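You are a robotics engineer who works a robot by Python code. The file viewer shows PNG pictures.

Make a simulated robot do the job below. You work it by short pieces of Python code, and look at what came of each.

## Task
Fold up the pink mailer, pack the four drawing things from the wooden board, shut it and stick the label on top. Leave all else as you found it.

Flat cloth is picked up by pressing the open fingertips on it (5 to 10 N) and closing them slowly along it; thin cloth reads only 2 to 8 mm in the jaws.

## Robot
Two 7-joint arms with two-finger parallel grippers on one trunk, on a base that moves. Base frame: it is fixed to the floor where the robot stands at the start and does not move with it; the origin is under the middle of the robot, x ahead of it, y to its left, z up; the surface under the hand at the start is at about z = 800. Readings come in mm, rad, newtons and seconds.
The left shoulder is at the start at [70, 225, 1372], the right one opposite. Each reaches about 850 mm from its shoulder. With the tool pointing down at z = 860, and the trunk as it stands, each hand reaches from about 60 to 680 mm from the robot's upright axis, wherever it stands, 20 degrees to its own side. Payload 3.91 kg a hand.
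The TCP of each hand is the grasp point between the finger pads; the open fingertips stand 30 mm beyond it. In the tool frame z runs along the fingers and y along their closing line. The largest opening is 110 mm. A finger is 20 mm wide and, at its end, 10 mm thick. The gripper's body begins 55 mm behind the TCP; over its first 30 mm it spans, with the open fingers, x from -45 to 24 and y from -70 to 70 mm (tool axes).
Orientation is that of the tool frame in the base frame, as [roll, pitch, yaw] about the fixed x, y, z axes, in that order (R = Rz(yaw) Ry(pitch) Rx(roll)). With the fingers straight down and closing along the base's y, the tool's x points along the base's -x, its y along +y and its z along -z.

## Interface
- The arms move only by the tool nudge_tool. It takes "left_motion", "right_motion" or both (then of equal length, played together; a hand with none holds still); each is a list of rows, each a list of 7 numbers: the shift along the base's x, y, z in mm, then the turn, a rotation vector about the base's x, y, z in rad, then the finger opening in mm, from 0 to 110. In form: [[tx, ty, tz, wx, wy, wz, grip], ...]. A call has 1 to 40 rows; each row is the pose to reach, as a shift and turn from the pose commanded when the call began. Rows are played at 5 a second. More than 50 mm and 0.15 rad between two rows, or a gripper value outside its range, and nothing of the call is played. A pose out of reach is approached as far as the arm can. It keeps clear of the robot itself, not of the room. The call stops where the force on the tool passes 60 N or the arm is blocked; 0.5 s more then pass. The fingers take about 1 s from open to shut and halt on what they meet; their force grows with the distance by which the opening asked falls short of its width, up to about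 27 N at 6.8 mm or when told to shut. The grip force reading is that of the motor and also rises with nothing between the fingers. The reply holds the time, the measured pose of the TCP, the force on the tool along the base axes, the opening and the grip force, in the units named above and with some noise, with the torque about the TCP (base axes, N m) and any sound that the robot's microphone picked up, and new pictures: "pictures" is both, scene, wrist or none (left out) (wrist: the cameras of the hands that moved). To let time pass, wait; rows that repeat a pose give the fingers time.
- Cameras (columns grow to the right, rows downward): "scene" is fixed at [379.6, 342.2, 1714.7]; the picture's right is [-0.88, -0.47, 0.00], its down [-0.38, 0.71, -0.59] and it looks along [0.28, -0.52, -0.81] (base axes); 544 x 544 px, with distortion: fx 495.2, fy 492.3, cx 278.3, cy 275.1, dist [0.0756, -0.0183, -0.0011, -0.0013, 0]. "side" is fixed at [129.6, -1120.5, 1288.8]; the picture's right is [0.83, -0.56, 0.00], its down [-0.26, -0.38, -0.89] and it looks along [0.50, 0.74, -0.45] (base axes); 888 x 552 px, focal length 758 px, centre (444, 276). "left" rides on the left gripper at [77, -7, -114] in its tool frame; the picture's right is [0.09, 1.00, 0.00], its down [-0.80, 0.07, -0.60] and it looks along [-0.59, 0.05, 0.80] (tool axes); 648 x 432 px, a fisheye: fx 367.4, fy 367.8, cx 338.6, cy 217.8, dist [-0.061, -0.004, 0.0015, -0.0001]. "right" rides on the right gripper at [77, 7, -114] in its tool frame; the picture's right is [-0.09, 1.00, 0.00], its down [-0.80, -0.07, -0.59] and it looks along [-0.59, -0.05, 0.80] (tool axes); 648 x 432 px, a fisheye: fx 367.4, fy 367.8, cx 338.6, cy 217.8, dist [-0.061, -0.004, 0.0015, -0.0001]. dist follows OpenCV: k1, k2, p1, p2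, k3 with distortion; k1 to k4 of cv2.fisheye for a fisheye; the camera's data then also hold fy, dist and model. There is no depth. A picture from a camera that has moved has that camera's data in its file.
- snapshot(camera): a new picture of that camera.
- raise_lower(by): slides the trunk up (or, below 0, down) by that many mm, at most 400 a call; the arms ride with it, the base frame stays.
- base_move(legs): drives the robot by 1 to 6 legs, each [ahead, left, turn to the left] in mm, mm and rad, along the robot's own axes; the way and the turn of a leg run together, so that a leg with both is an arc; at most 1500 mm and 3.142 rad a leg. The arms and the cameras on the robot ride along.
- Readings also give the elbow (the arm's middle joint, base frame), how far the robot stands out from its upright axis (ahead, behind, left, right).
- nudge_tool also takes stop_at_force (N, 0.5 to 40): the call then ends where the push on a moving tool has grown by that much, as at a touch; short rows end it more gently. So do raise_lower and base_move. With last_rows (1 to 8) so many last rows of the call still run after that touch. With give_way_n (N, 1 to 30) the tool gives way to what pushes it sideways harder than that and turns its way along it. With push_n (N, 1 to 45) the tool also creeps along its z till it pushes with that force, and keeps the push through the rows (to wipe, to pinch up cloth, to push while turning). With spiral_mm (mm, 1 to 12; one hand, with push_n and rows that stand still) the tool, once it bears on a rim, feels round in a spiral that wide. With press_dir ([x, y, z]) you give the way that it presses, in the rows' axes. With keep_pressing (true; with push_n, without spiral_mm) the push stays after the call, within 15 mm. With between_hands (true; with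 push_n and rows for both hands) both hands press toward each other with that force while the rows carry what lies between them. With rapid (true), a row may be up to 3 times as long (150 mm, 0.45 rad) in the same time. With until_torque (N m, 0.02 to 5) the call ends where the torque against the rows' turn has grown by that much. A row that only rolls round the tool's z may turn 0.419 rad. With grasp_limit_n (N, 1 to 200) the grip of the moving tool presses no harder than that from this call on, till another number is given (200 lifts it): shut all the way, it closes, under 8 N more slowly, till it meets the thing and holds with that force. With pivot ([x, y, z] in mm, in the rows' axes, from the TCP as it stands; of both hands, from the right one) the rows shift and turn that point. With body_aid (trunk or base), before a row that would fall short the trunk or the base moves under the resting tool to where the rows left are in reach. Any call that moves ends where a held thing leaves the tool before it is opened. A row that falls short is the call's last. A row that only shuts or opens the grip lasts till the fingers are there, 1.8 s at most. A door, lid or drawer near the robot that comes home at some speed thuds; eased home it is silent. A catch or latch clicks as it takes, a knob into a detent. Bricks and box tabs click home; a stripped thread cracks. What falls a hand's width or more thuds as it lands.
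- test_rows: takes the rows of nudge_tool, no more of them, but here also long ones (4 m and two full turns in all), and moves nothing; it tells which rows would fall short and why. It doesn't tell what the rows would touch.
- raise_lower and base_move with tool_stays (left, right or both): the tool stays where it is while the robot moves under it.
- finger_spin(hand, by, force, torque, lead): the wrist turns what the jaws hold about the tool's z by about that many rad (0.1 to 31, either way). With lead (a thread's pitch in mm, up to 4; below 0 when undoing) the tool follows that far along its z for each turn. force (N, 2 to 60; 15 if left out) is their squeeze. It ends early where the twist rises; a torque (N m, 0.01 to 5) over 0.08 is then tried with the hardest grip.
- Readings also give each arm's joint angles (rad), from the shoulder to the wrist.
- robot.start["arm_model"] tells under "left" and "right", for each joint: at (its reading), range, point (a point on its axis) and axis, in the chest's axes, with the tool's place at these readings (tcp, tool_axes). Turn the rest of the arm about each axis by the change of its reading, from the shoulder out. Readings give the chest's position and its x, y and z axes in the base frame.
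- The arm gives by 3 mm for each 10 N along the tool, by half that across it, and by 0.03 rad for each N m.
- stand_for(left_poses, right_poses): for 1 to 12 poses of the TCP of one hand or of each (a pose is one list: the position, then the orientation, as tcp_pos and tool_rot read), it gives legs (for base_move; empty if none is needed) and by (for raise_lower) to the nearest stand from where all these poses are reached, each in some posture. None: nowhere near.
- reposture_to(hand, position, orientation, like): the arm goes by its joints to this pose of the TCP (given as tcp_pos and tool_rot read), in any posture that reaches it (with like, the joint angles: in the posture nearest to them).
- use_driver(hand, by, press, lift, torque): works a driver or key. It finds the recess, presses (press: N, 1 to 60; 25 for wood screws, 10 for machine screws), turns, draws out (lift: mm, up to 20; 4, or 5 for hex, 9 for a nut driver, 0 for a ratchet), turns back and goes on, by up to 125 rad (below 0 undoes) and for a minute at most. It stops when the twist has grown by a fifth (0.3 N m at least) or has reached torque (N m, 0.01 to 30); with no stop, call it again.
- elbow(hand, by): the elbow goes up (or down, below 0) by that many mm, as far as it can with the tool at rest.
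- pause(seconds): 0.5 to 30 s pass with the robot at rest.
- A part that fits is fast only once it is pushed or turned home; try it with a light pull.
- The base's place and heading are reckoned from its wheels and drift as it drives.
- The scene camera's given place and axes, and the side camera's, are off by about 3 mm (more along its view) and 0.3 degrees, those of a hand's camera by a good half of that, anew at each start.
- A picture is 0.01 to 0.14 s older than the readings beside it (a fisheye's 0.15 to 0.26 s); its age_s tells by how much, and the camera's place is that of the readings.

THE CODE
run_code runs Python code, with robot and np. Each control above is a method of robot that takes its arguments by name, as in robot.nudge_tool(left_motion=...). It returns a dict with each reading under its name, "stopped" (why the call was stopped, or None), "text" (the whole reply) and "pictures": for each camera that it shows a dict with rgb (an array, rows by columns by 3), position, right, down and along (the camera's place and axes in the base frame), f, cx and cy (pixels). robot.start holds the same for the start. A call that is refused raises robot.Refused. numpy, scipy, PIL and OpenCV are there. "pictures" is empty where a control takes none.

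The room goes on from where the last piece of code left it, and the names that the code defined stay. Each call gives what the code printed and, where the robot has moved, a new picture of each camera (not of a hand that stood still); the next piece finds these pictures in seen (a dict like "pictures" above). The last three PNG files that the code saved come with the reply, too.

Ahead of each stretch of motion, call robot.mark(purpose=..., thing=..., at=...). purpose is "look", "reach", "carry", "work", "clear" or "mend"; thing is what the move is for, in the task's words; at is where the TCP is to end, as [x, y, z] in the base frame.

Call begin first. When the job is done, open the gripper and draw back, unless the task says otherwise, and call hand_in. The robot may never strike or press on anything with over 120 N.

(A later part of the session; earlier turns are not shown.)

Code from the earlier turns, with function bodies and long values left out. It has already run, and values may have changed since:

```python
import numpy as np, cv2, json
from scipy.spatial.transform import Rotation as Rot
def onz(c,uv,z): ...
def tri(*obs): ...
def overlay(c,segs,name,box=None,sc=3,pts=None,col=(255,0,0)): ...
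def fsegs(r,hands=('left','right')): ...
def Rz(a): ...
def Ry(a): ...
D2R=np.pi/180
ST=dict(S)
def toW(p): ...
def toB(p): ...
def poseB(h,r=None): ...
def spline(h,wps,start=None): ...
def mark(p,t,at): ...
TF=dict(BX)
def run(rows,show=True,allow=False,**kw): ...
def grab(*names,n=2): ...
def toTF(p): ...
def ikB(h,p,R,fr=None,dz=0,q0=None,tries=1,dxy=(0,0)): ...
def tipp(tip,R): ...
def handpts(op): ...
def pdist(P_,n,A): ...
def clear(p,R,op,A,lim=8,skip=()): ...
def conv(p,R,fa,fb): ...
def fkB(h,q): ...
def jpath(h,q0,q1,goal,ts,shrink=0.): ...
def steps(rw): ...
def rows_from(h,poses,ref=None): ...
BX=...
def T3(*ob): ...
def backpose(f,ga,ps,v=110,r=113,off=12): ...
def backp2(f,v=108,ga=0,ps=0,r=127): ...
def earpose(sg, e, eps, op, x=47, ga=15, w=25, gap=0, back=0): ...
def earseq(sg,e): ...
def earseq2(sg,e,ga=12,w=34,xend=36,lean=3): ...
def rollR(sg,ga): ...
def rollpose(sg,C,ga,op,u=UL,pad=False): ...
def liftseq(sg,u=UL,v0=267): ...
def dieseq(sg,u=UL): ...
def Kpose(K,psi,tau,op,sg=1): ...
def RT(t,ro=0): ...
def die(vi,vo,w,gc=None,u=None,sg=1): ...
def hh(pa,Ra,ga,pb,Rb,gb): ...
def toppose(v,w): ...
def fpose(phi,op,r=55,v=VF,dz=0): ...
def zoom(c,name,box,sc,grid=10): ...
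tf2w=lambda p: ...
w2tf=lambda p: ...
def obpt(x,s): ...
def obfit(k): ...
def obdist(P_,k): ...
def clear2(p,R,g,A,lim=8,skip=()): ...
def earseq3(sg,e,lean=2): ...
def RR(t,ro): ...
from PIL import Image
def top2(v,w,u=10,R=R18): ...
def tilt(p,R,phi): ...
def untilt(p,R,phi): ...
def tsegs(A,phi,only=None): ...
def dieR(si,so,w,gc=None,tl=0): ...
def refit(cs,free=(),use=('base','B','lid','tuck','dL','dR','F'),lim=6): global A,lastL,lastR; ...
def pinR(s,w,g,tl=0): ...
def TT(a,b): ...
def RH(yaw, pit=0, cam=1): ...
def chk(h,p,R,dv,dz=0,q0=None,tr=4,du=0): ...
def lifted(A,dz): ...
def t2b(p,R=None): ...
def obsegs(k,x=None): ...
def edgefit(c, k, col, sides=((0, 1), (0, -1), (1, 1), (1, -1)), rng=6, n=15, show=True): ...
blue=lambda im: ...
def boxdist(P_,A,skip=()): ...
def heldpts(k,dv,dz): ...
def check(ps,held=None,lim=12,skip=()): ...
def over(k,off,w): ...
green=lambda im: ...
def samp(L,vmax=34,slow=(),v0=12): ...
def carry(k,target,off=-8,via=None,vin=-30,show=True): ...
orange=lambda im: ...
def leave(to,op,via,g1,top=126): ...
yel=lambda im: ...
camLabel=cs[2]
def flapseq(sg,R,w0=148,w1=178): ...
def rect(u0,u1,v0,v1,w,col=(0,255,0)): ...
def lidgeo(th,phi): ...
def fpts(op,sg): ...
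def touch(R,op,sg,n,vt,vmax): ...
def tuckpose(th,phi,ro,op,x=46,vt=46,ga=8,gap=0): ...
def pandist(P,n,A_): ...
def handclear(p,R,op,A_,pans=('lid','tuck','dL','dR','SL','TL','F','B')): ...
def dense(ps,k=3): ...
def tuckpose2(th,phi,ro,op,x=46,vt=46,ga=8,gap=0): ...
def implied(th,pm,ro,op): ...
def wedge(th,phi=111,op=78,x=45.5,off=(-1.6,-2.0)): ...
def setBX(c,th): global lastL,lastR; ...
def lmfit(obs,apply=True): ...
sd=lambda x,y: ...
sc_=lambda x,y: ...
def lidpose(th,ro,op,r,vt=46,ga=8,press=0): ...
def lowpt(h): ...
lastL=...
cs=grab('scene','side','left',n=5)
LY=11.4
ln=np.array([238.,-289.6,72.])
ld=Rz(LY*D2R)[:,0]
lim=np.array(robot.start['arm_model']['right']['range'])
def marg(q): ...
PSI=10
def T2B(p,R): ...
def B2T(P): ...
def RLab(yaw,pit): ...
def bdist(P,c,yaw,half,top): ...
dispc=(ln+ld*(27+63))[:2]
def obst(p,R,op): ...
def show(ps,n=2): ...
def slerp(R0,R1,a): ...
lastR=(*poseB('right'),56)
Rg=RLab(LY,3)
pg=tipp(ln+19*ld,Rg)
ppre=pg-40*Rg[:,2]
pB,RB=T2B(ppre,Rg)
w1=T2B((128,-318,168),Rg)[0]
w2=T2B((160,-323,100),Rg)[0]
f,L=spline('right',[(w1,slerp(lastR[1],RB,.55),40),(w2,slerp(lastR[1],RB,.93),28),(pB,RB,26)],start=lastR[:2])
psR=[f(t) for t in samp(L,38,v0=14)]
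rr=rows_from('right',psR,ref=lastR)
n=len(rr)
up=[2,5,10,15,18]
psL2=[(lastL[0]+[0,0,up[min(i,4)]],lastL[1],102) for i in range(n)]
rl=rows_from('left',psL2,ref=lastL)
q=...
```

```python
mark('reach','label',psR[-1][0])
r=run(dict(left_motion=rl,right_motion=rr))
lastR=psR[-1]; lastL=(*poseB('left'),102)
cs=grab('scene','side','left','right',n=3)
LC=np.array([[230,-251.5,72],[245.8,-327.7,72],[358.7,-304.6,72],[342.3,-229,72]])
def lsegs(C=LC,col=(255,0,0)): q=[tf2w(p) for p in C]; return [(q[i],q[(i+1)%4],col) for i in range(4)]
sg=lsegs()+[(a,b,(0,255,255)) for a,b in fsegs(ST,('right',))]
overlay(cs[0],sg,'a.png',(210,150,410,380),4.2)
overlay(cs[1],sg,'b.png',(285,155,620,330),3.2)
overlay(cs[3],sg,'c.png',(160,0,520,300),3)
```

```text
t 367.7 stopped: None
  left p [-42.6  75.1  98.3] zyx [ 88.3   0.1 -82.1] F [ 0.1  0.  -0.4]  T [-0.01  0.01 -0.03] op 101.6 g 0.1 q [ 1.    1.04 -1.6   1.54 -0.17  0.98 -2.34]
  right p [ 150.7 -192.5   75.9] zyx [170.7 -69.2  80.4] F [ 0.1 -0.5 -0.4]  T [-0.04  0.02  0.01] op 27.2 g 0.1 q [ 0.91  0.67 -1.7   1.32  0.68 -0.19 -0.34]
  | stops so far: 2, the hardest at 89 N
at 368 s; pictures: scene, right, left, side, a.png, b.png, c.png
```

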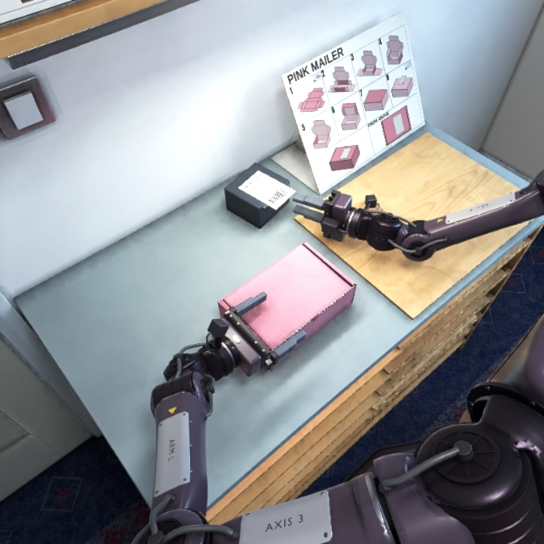

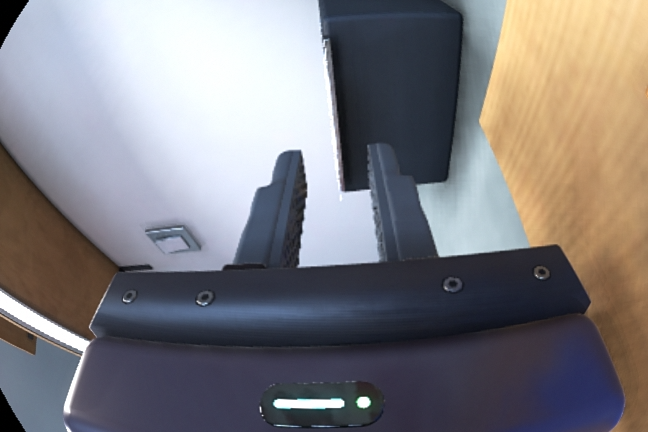

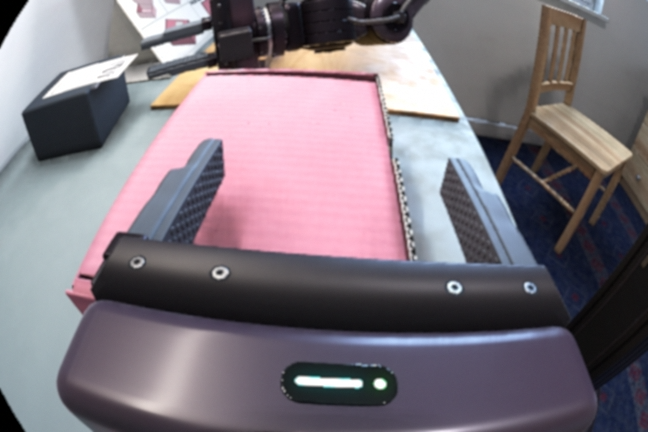

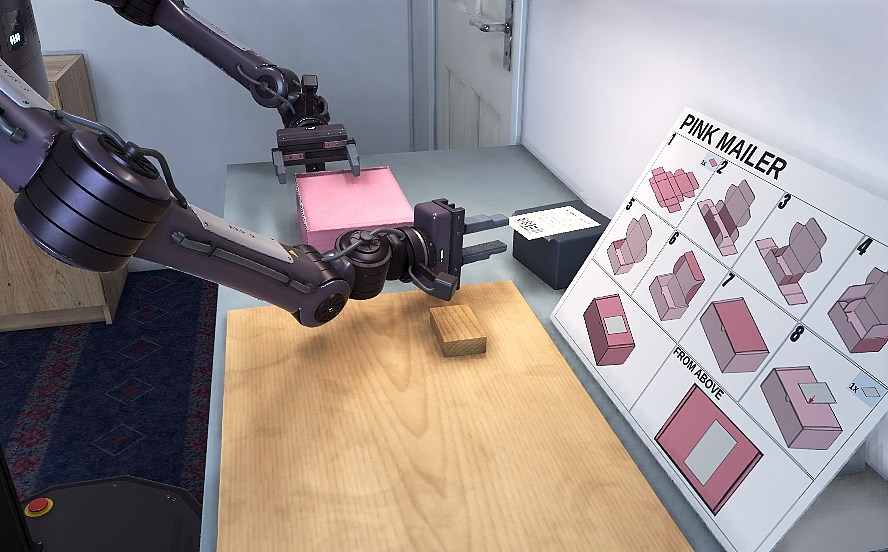

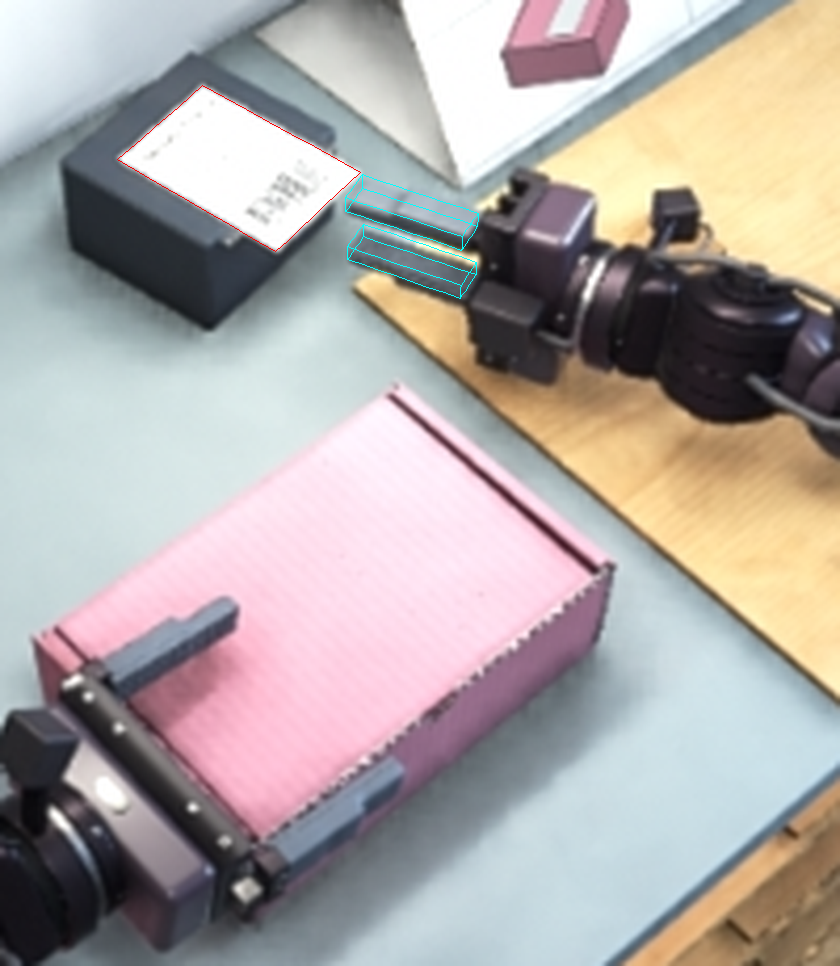

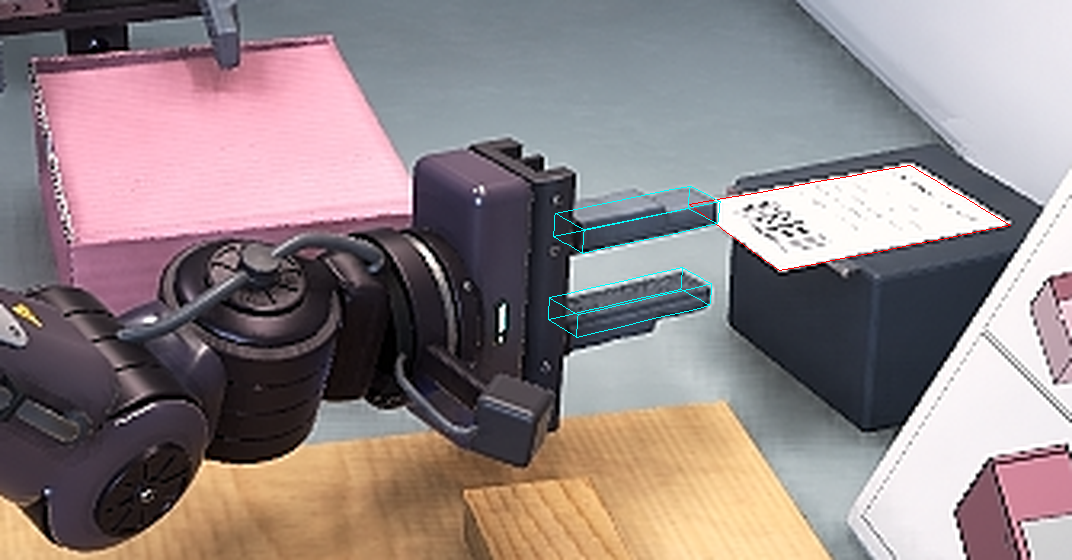

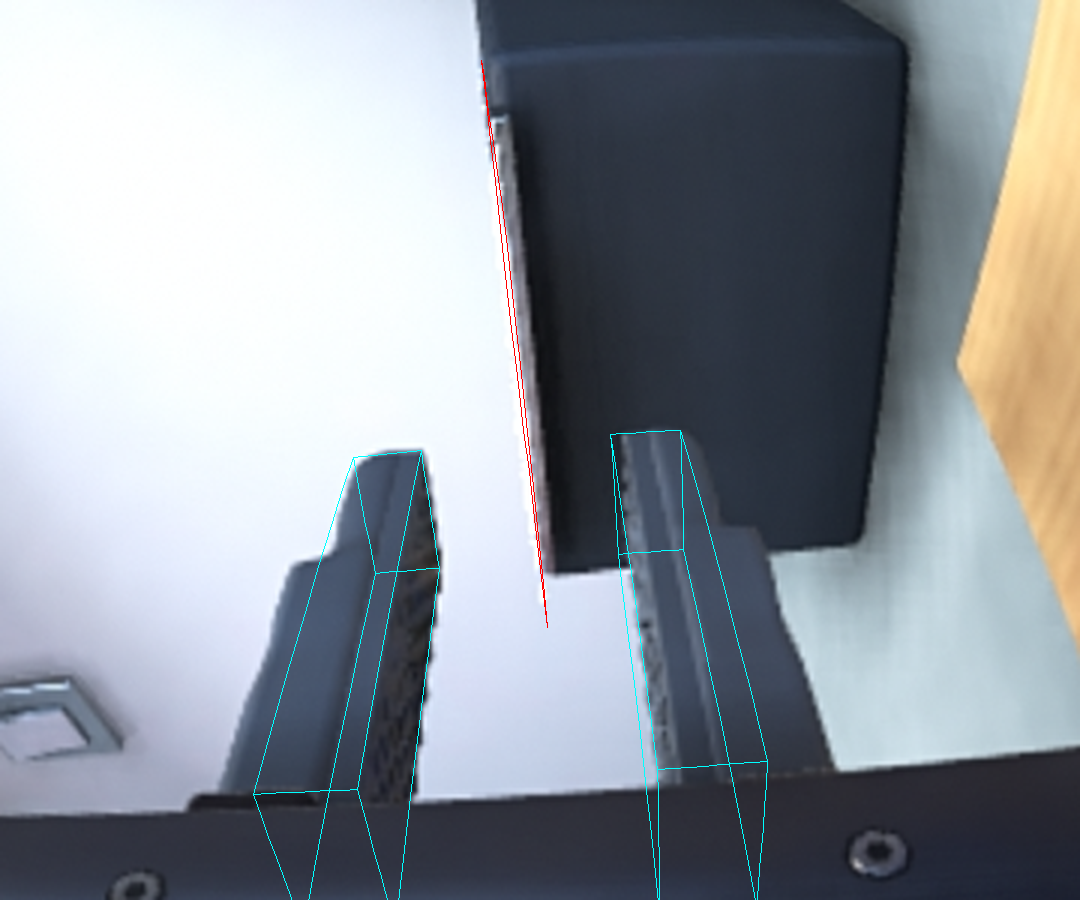

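```python
cs=grab('scene','side','left','right',n=5)
c=cs[3]
sg=[]
for w,col in ((71,(0,0,255)),(75,(0,200,0))):
    C=LC.copy(); C[:,2]=w; sg+=lsegs(C,col)[:1]
im=overlay(c,sg,None,(305,20,365,220),5); im2=overlay(c,[],None,(305,20,365,220),5)
g=np.clip((c['rgb'].astype(float)-215)*6.3,0,255).astype(np.uint8); im3=overlay(dict(c,rgb=g),[],None,(305,20,365,220),5)
I=Image.new('RGB',(900,1000)); I.paste(im,(0,0)); I.paste(im2,(300,0)); I.paste(im3,(600,0)); I.save('a.png')
overlay(cs[2],lsegs(),'b.png',(10,10,230,170),5)
p,R=poseB('right'); e,q,P_=ikB('right',p,R); print(np.round(q,2)); print(B2T(P_).round(0))
print(B2T(p+30*R[:,2]).round(1))
```

```text
[ 0.52  0.61 -1.05  1.36  0.39 -0.02 -0.71]
[[-414. -331.  414.]
 [-413. -401.  414.]
 [-377. -453.  351.]
 [-277. -559.  198.]
 [ -58. -409.   92.]
 [  11. -380.   89.]
 [  62. -360.   86.]]
[[ 219.7 -300.3   74.1]]
at 368 s; pictures: a.png, b.png
```

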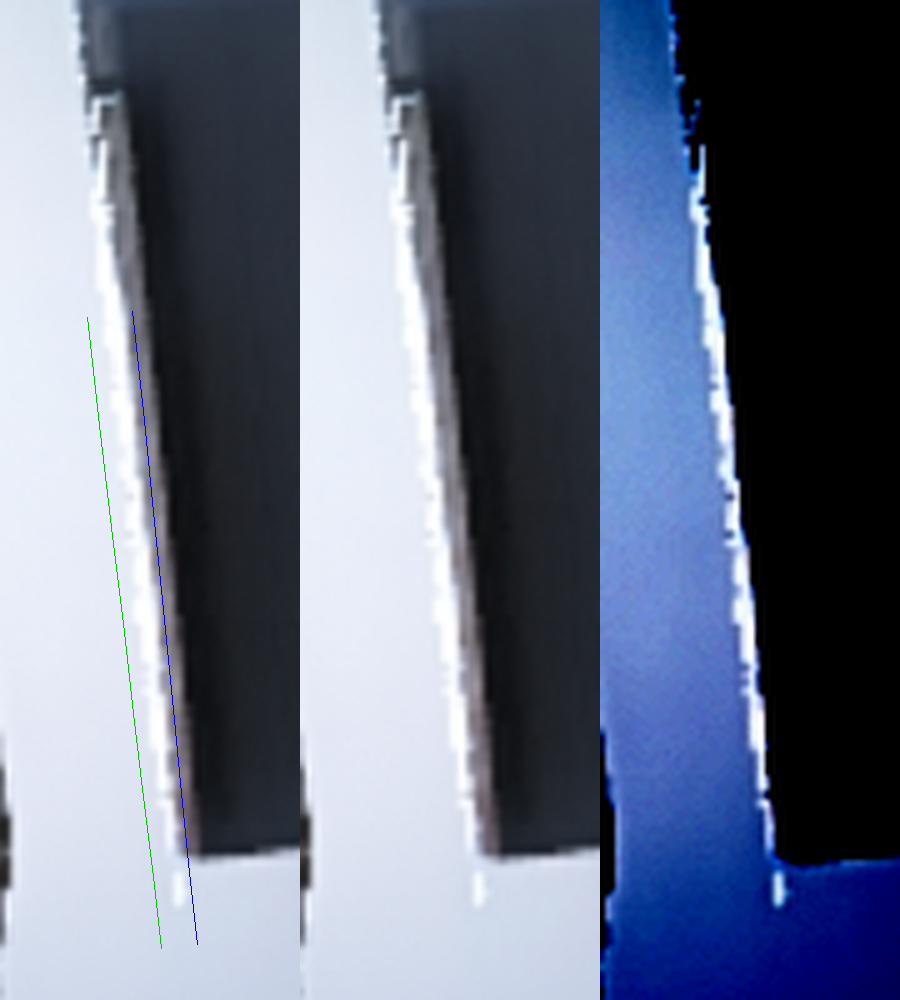

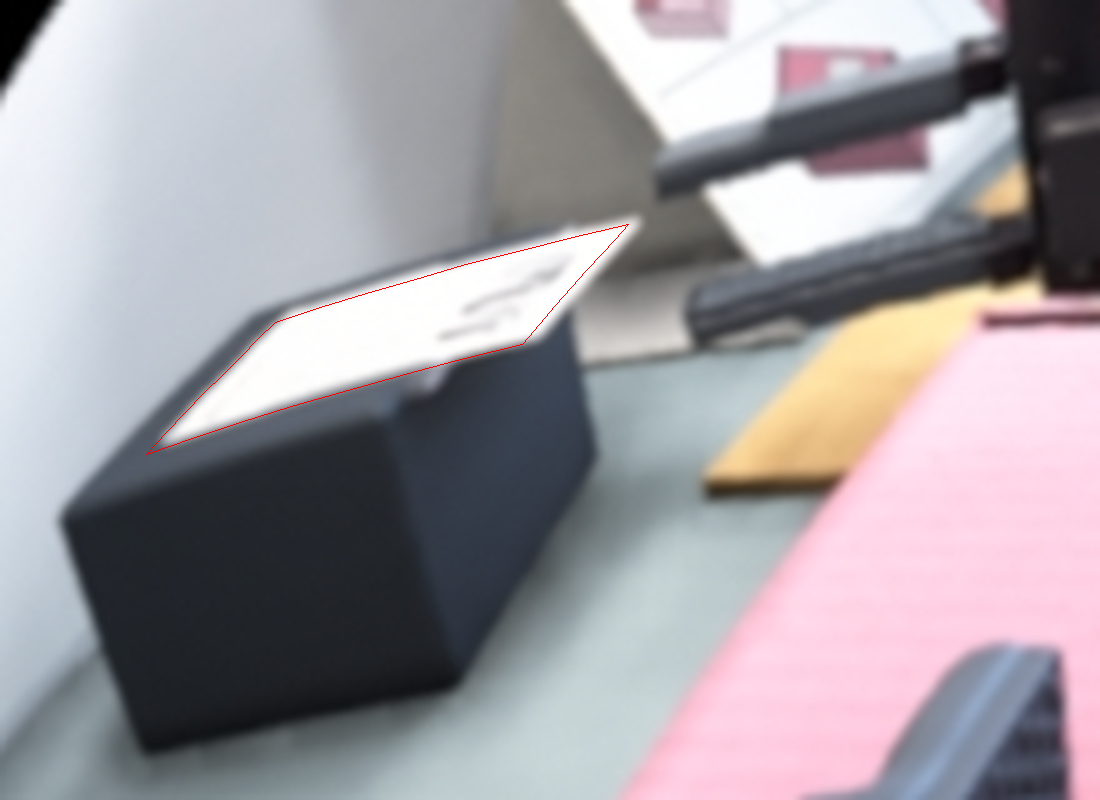

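```python
c=cs[3]
def lab(P): return ((w2tf(P)-ln)@Rz(LY*D2R)).round(1)
for uv in ((461.2,14.5),(446.8,180.2)): print('foot',lab(onz(c,uv,802.03-2.6)))
# bar ends from side / right / left cameras
print('bar right',lab(tri((cs[1],(490+475/8-.5,185+440/8-.5)),(c,(328.0,38.8)))[0]) if isinstance(tri((cs[1],(549,239.5)),(c,(328.0,38.8))),tuple) else lab(tri((cs[1],(490+475/8-.5,185+440/8-.5)),(c,(328.0,38.8)))))
X=tri((cs[1],(490+180/8-.5,185+238/8-.5)),(c,(343.0,190.5))); print('bar left',lab(X[0] if isinstance(X,tuple) else X))
X=tri((cs[1],(490+88/8-.5,185+273/8-.5)),(c,(340.3,202.5))); print('label nl',lab(X[0] if isinstance(X,tuple) else X))
print(B2T(toB(ST['right_elbow'])))
```

```text
foot [[ 37.2 -59.7 -74.6]]
foot [[ 34.9  57.4 -74.6]]
bar right [ 25.5 -50.8  -1.3]
bar left [24.7 48.4 -1.7]
label nl [-1.5 33.9  1.2]
[[-217.95 -573.97  259.77]]
at 368 s; pictures: none, as the robot has not moved
```

```python
lastR=(*poseB('right'),26)
tipg=ln+18.3*ld; tipg[2]=72.3
pgB,RgB=T2B(tipp(tipg,Rg),Rg)
ps=[(lastR[0]+(pgB-lastR[0])*a,RgB,g) for a,g in ((.25,26),(.6,20),(.87,14),(1,14),(1,0),(1,0))]
mark('reach','label',pgB)
r=run(dict(right_motion=rows_from('right',ps,ref=lastR)))
lastR=ps[-1]
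p,R=poseB('right'); print(lab(toW(p+30*R[:,2])))
cs=grab('scene','side','left','right',n=3)
overlay(cs[0],lsegs(),'a.png',(210,150,360,260),6.5)
overlay(cs[1],lsegs(),'b.png',(440,185,620,300),6)
overlay(cs[2],lsegs(),'c.png',(10,10,230,170),5)
```

```text
t 369.7 stopped: None
  left p [-43.   75.4  98.4] zyx [ 88.2   0.1 -82.1] F [ 0.2 -0.8 -0.3] Fm [ 0.1  -0.1   0.05] T [-0.01 -0.    0.03] op 101.6 g 0.0 q [ 1.    1.03 -1.6   1.53 -0.16  0.98 -2.34]
  right p [ 188.4 -179.2   74.9] zyx [173.8 -69.6  84. ] F [-0.9 -0.2  5.9] Fm [-1.16  0.36  4.55] T [-0.05 -0.24  0.03] op 0.0 g 26.7 q [ 0.93  0.54 -1.69  1.12  0.66 -0.15 -0.28]
  | stops so far: 2, the hardest at 89 N
[19.5 -0.8  1.8]
at 370 s; pictures: scene, right, side, a.png, b.png, c.png
```

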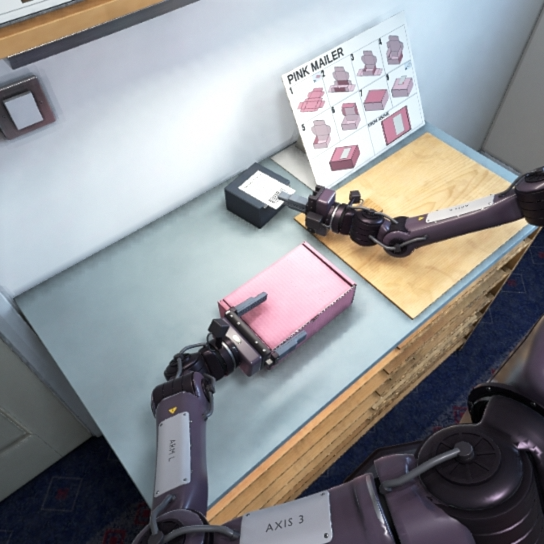

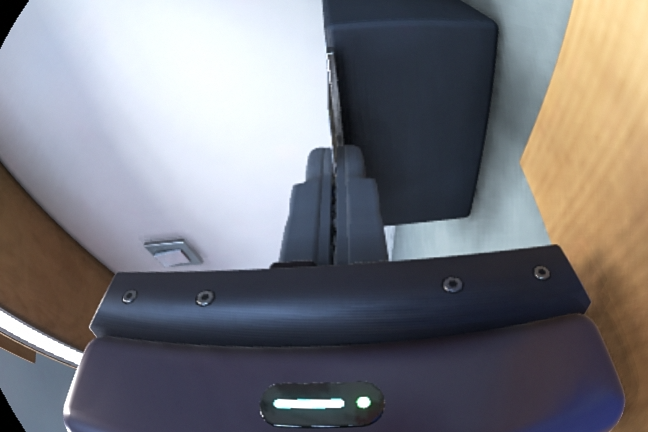

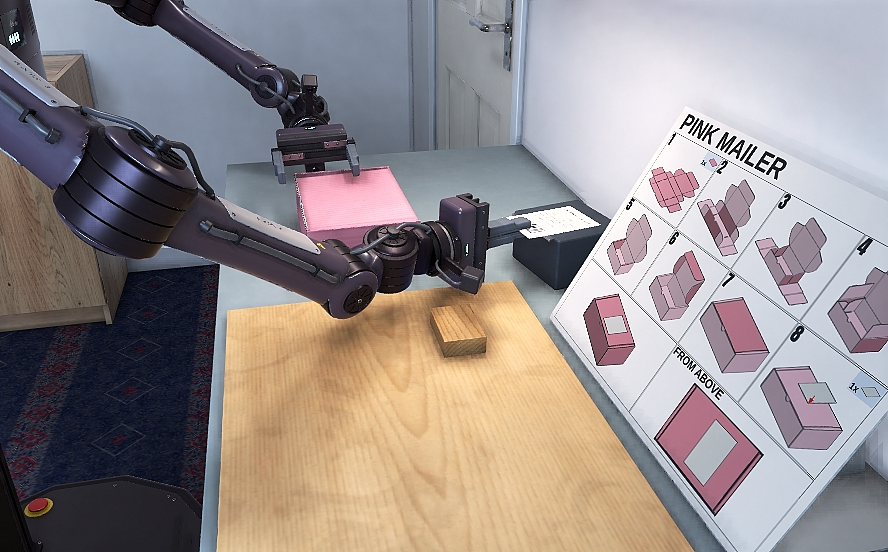

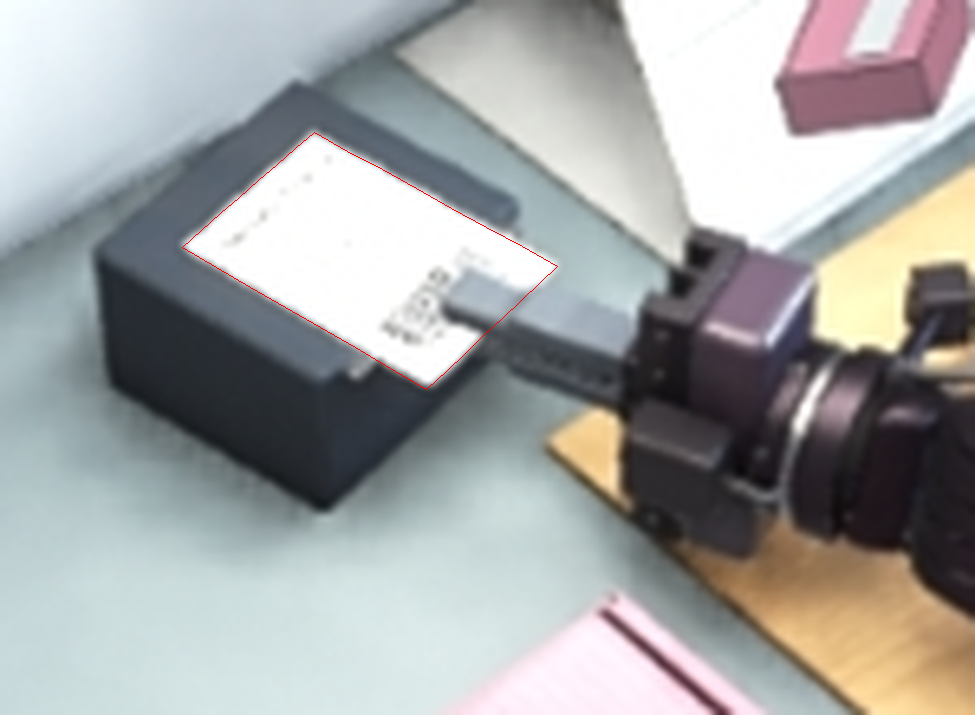

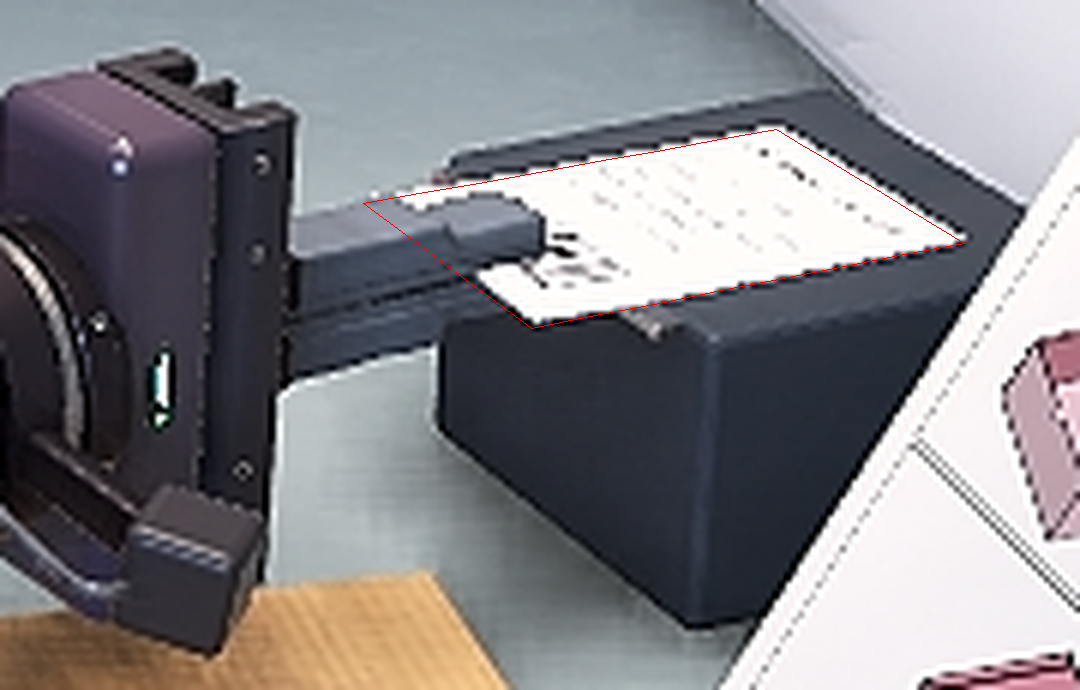

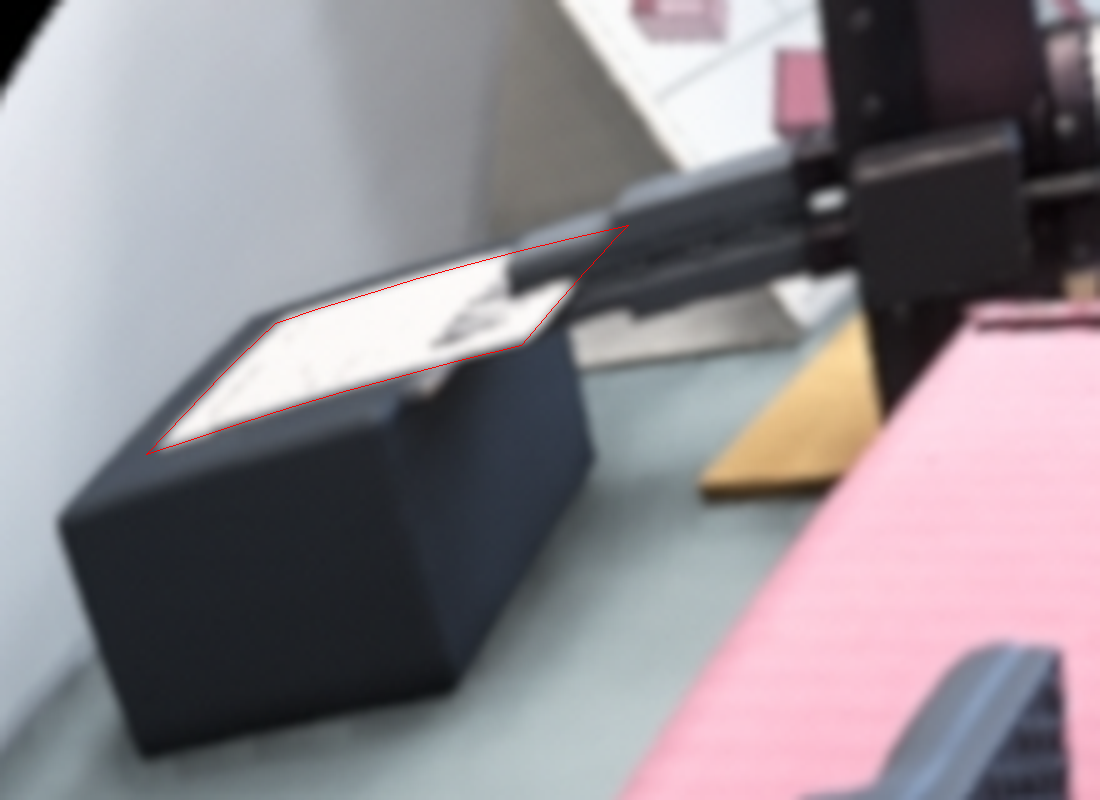

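```python
ps=[]
for h_,x_,pit in ((2,0,3),(5,.3,4.5),(9,1,6.5),(13.5,2,9),(18,3.3,11.5),(22.5,4.8,14),(27,6.5,16),(31,8,18)):
    R_=RLab(LY,pit); p,R=T2B(tipp(tipg+x_*ld+[0,0,h_],R_),R_); ps.append((p,R,0))
mark('work','label',ps[-1][0])
r=run(dict(right_motion=rows_from('right',ps,ref=lastR)),stop_at_force=9)
if not r.get('stopped'): lastR=ps[-1]
p,R=poseB('right'); print(lab(toW(p+30*R[:,2])))
cs=grab('scene','side','left','right',n=3)
overlay(cs[0],lsegs(),'a.png',(210,150,360,260),6.5)
overlay(cs[1],lsegs(),'b.png',(440,155,620,300),6)
overlay(cs[2],lsegs(),'c.png',(10,0,230,160),5)
```

```text
t 372.5 stopped: None
  left p [-42.6  75.2  98.3] zyx [ 88.3   0.  -82.1] F [-0.4  0.3  0.3]  T [ 0.   -0.01 -0.02] op 101.6 g 0.1 q [ 1.    1.04 -1.6   1.54 -0.16  0.98 -2.34]
  right p [ 196.9 -179.   111. ] zyx [138.1 -63.1  48. ] F [-0.4 -0.1  0.6]  T [ 0.    0.   -0.01] op 0.0 g 27.4 q [ 1.1   0.68 -1.61  1.37  0.18 -0.32 -0.15]
  | stops so far: 2, the hardest at 89 N
[26.5 -2.2 29.9]
at 373 s; pictures: scene, right, side, a.png, b.png, c.png
```

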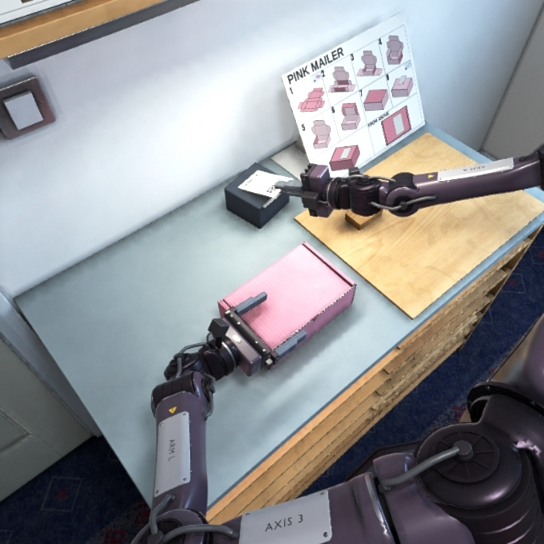

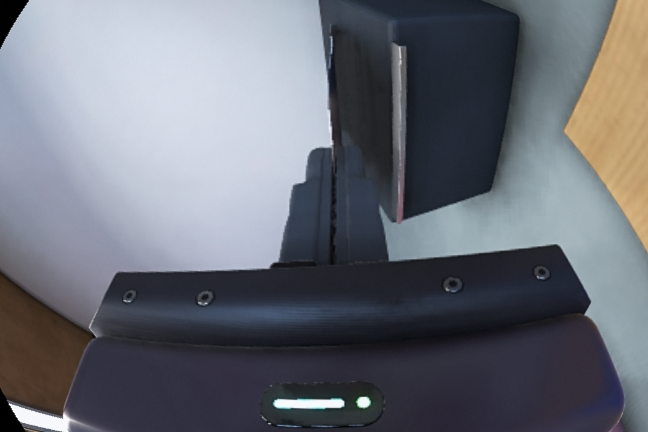

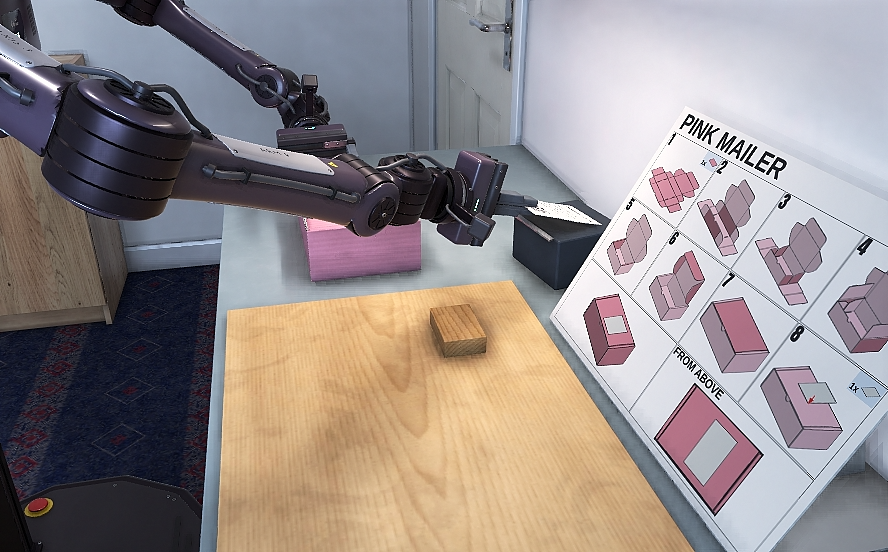

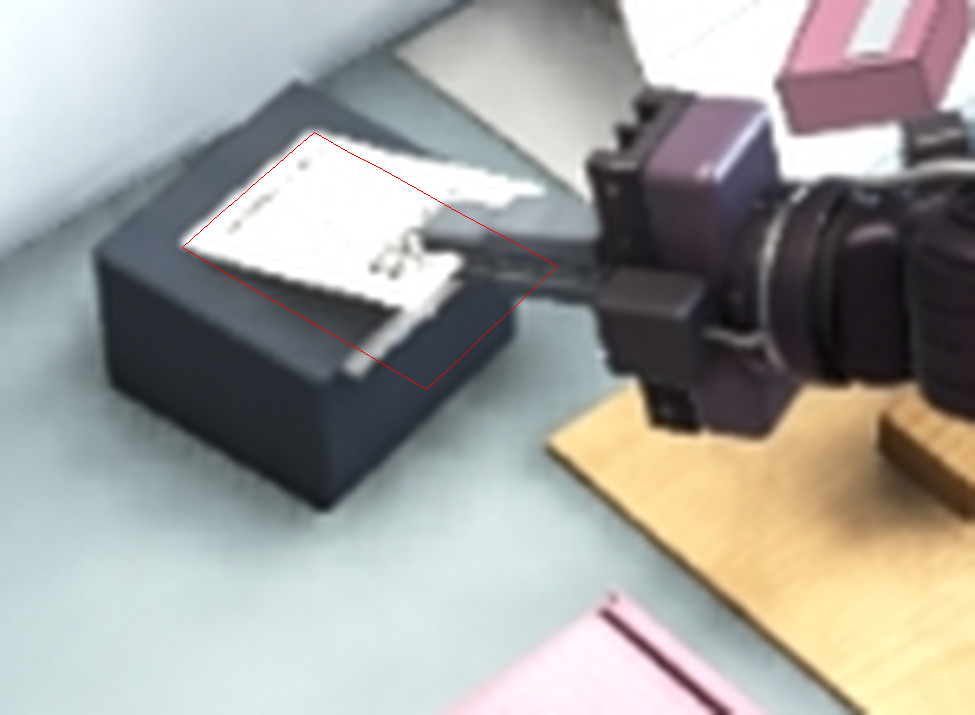

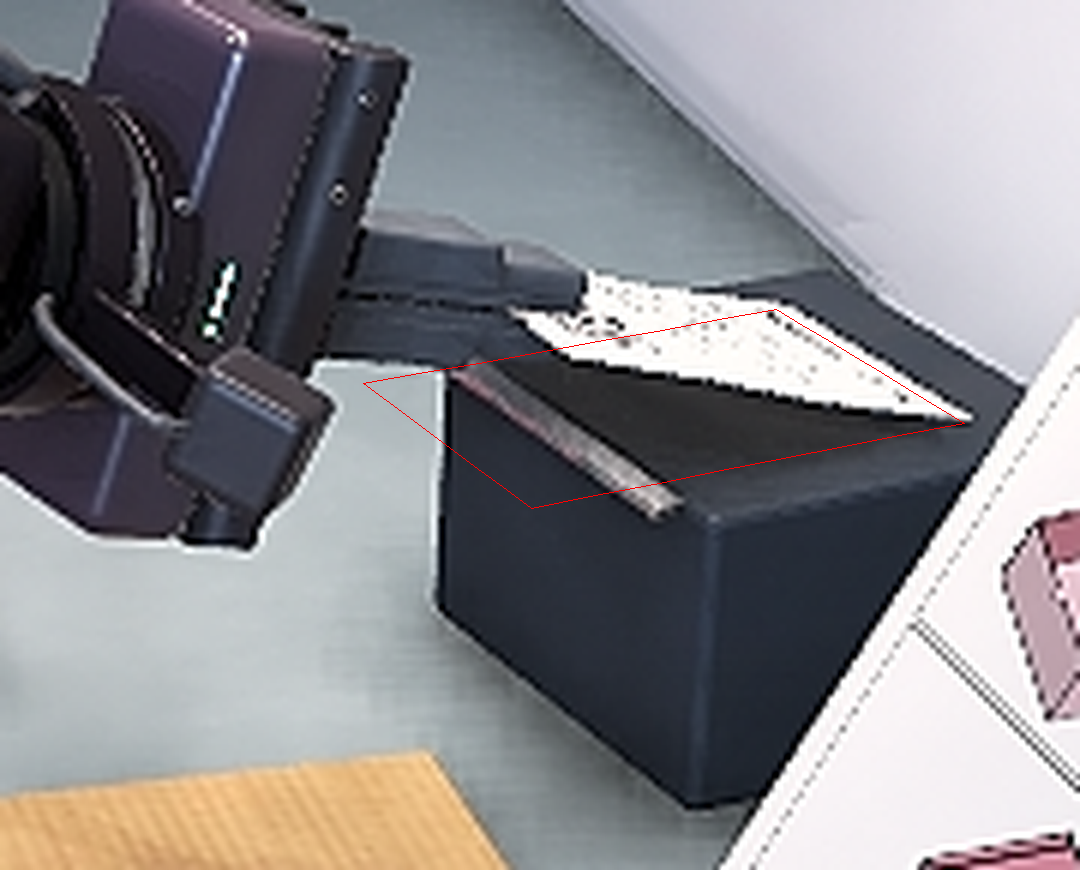

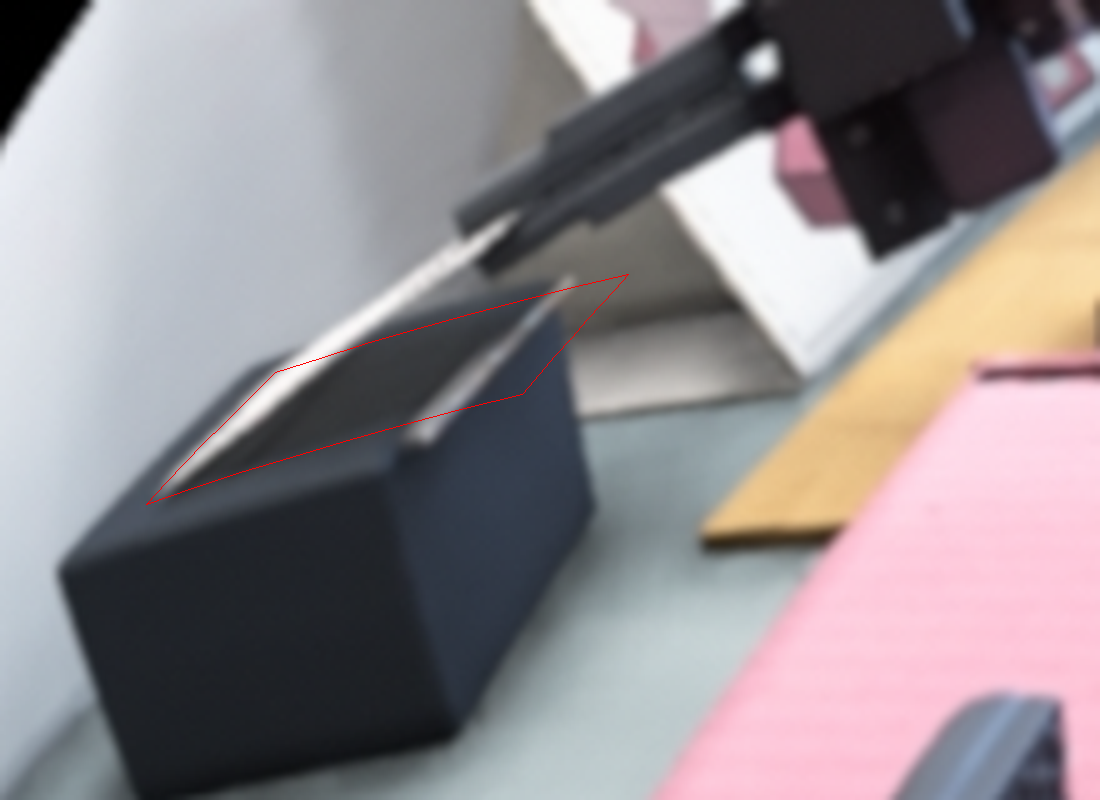

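```python
def boxsegs(col=(255,0,0)):
    s=rect(-78.3,78.3,-119.8,119.8,76.5,col)+rect(-78.3,78.3,-119.8,119.8,-2.6,col)[2:4]+rect(-78.3,78.3,-119.8,119.8,-2.6,col)[:1]
    return s
p,R=poseB('right')
# label corners in the tool frame, from the pinch
Rl=RH(PSI,0,1).T
LT=np.array([[0,0,30]])+np.array([[-19.5,38.8,0],[-19.5,-37.2,0],[95.5,-37.2,0],[95.5,38.8,0]])@Rl.T
def heldsegs(col=(0,200,0),LT_=None):
    p,R=poseB('right'); q=toW((LT if LT_ is None else LT_)@R.T+p); return [(q[i],q[(i+1)%4],col) for i in range(4)]
cs=grab('scene','side','left','right',n=5)
overlay(cs[0],boxsegs()+heldsegs(),'a.png',(210,160,365,378),4.6)
overlay(cs[1],boxsegs()+heldsegs(),'b.png',(295,185,615,290),4)
overlay(cs[2],boxsegs()+heldsegs(),'c.png',(10,0,470,320),2.5)
```

```text
at 373 s; pictures: a.png, b.png, c.png
```

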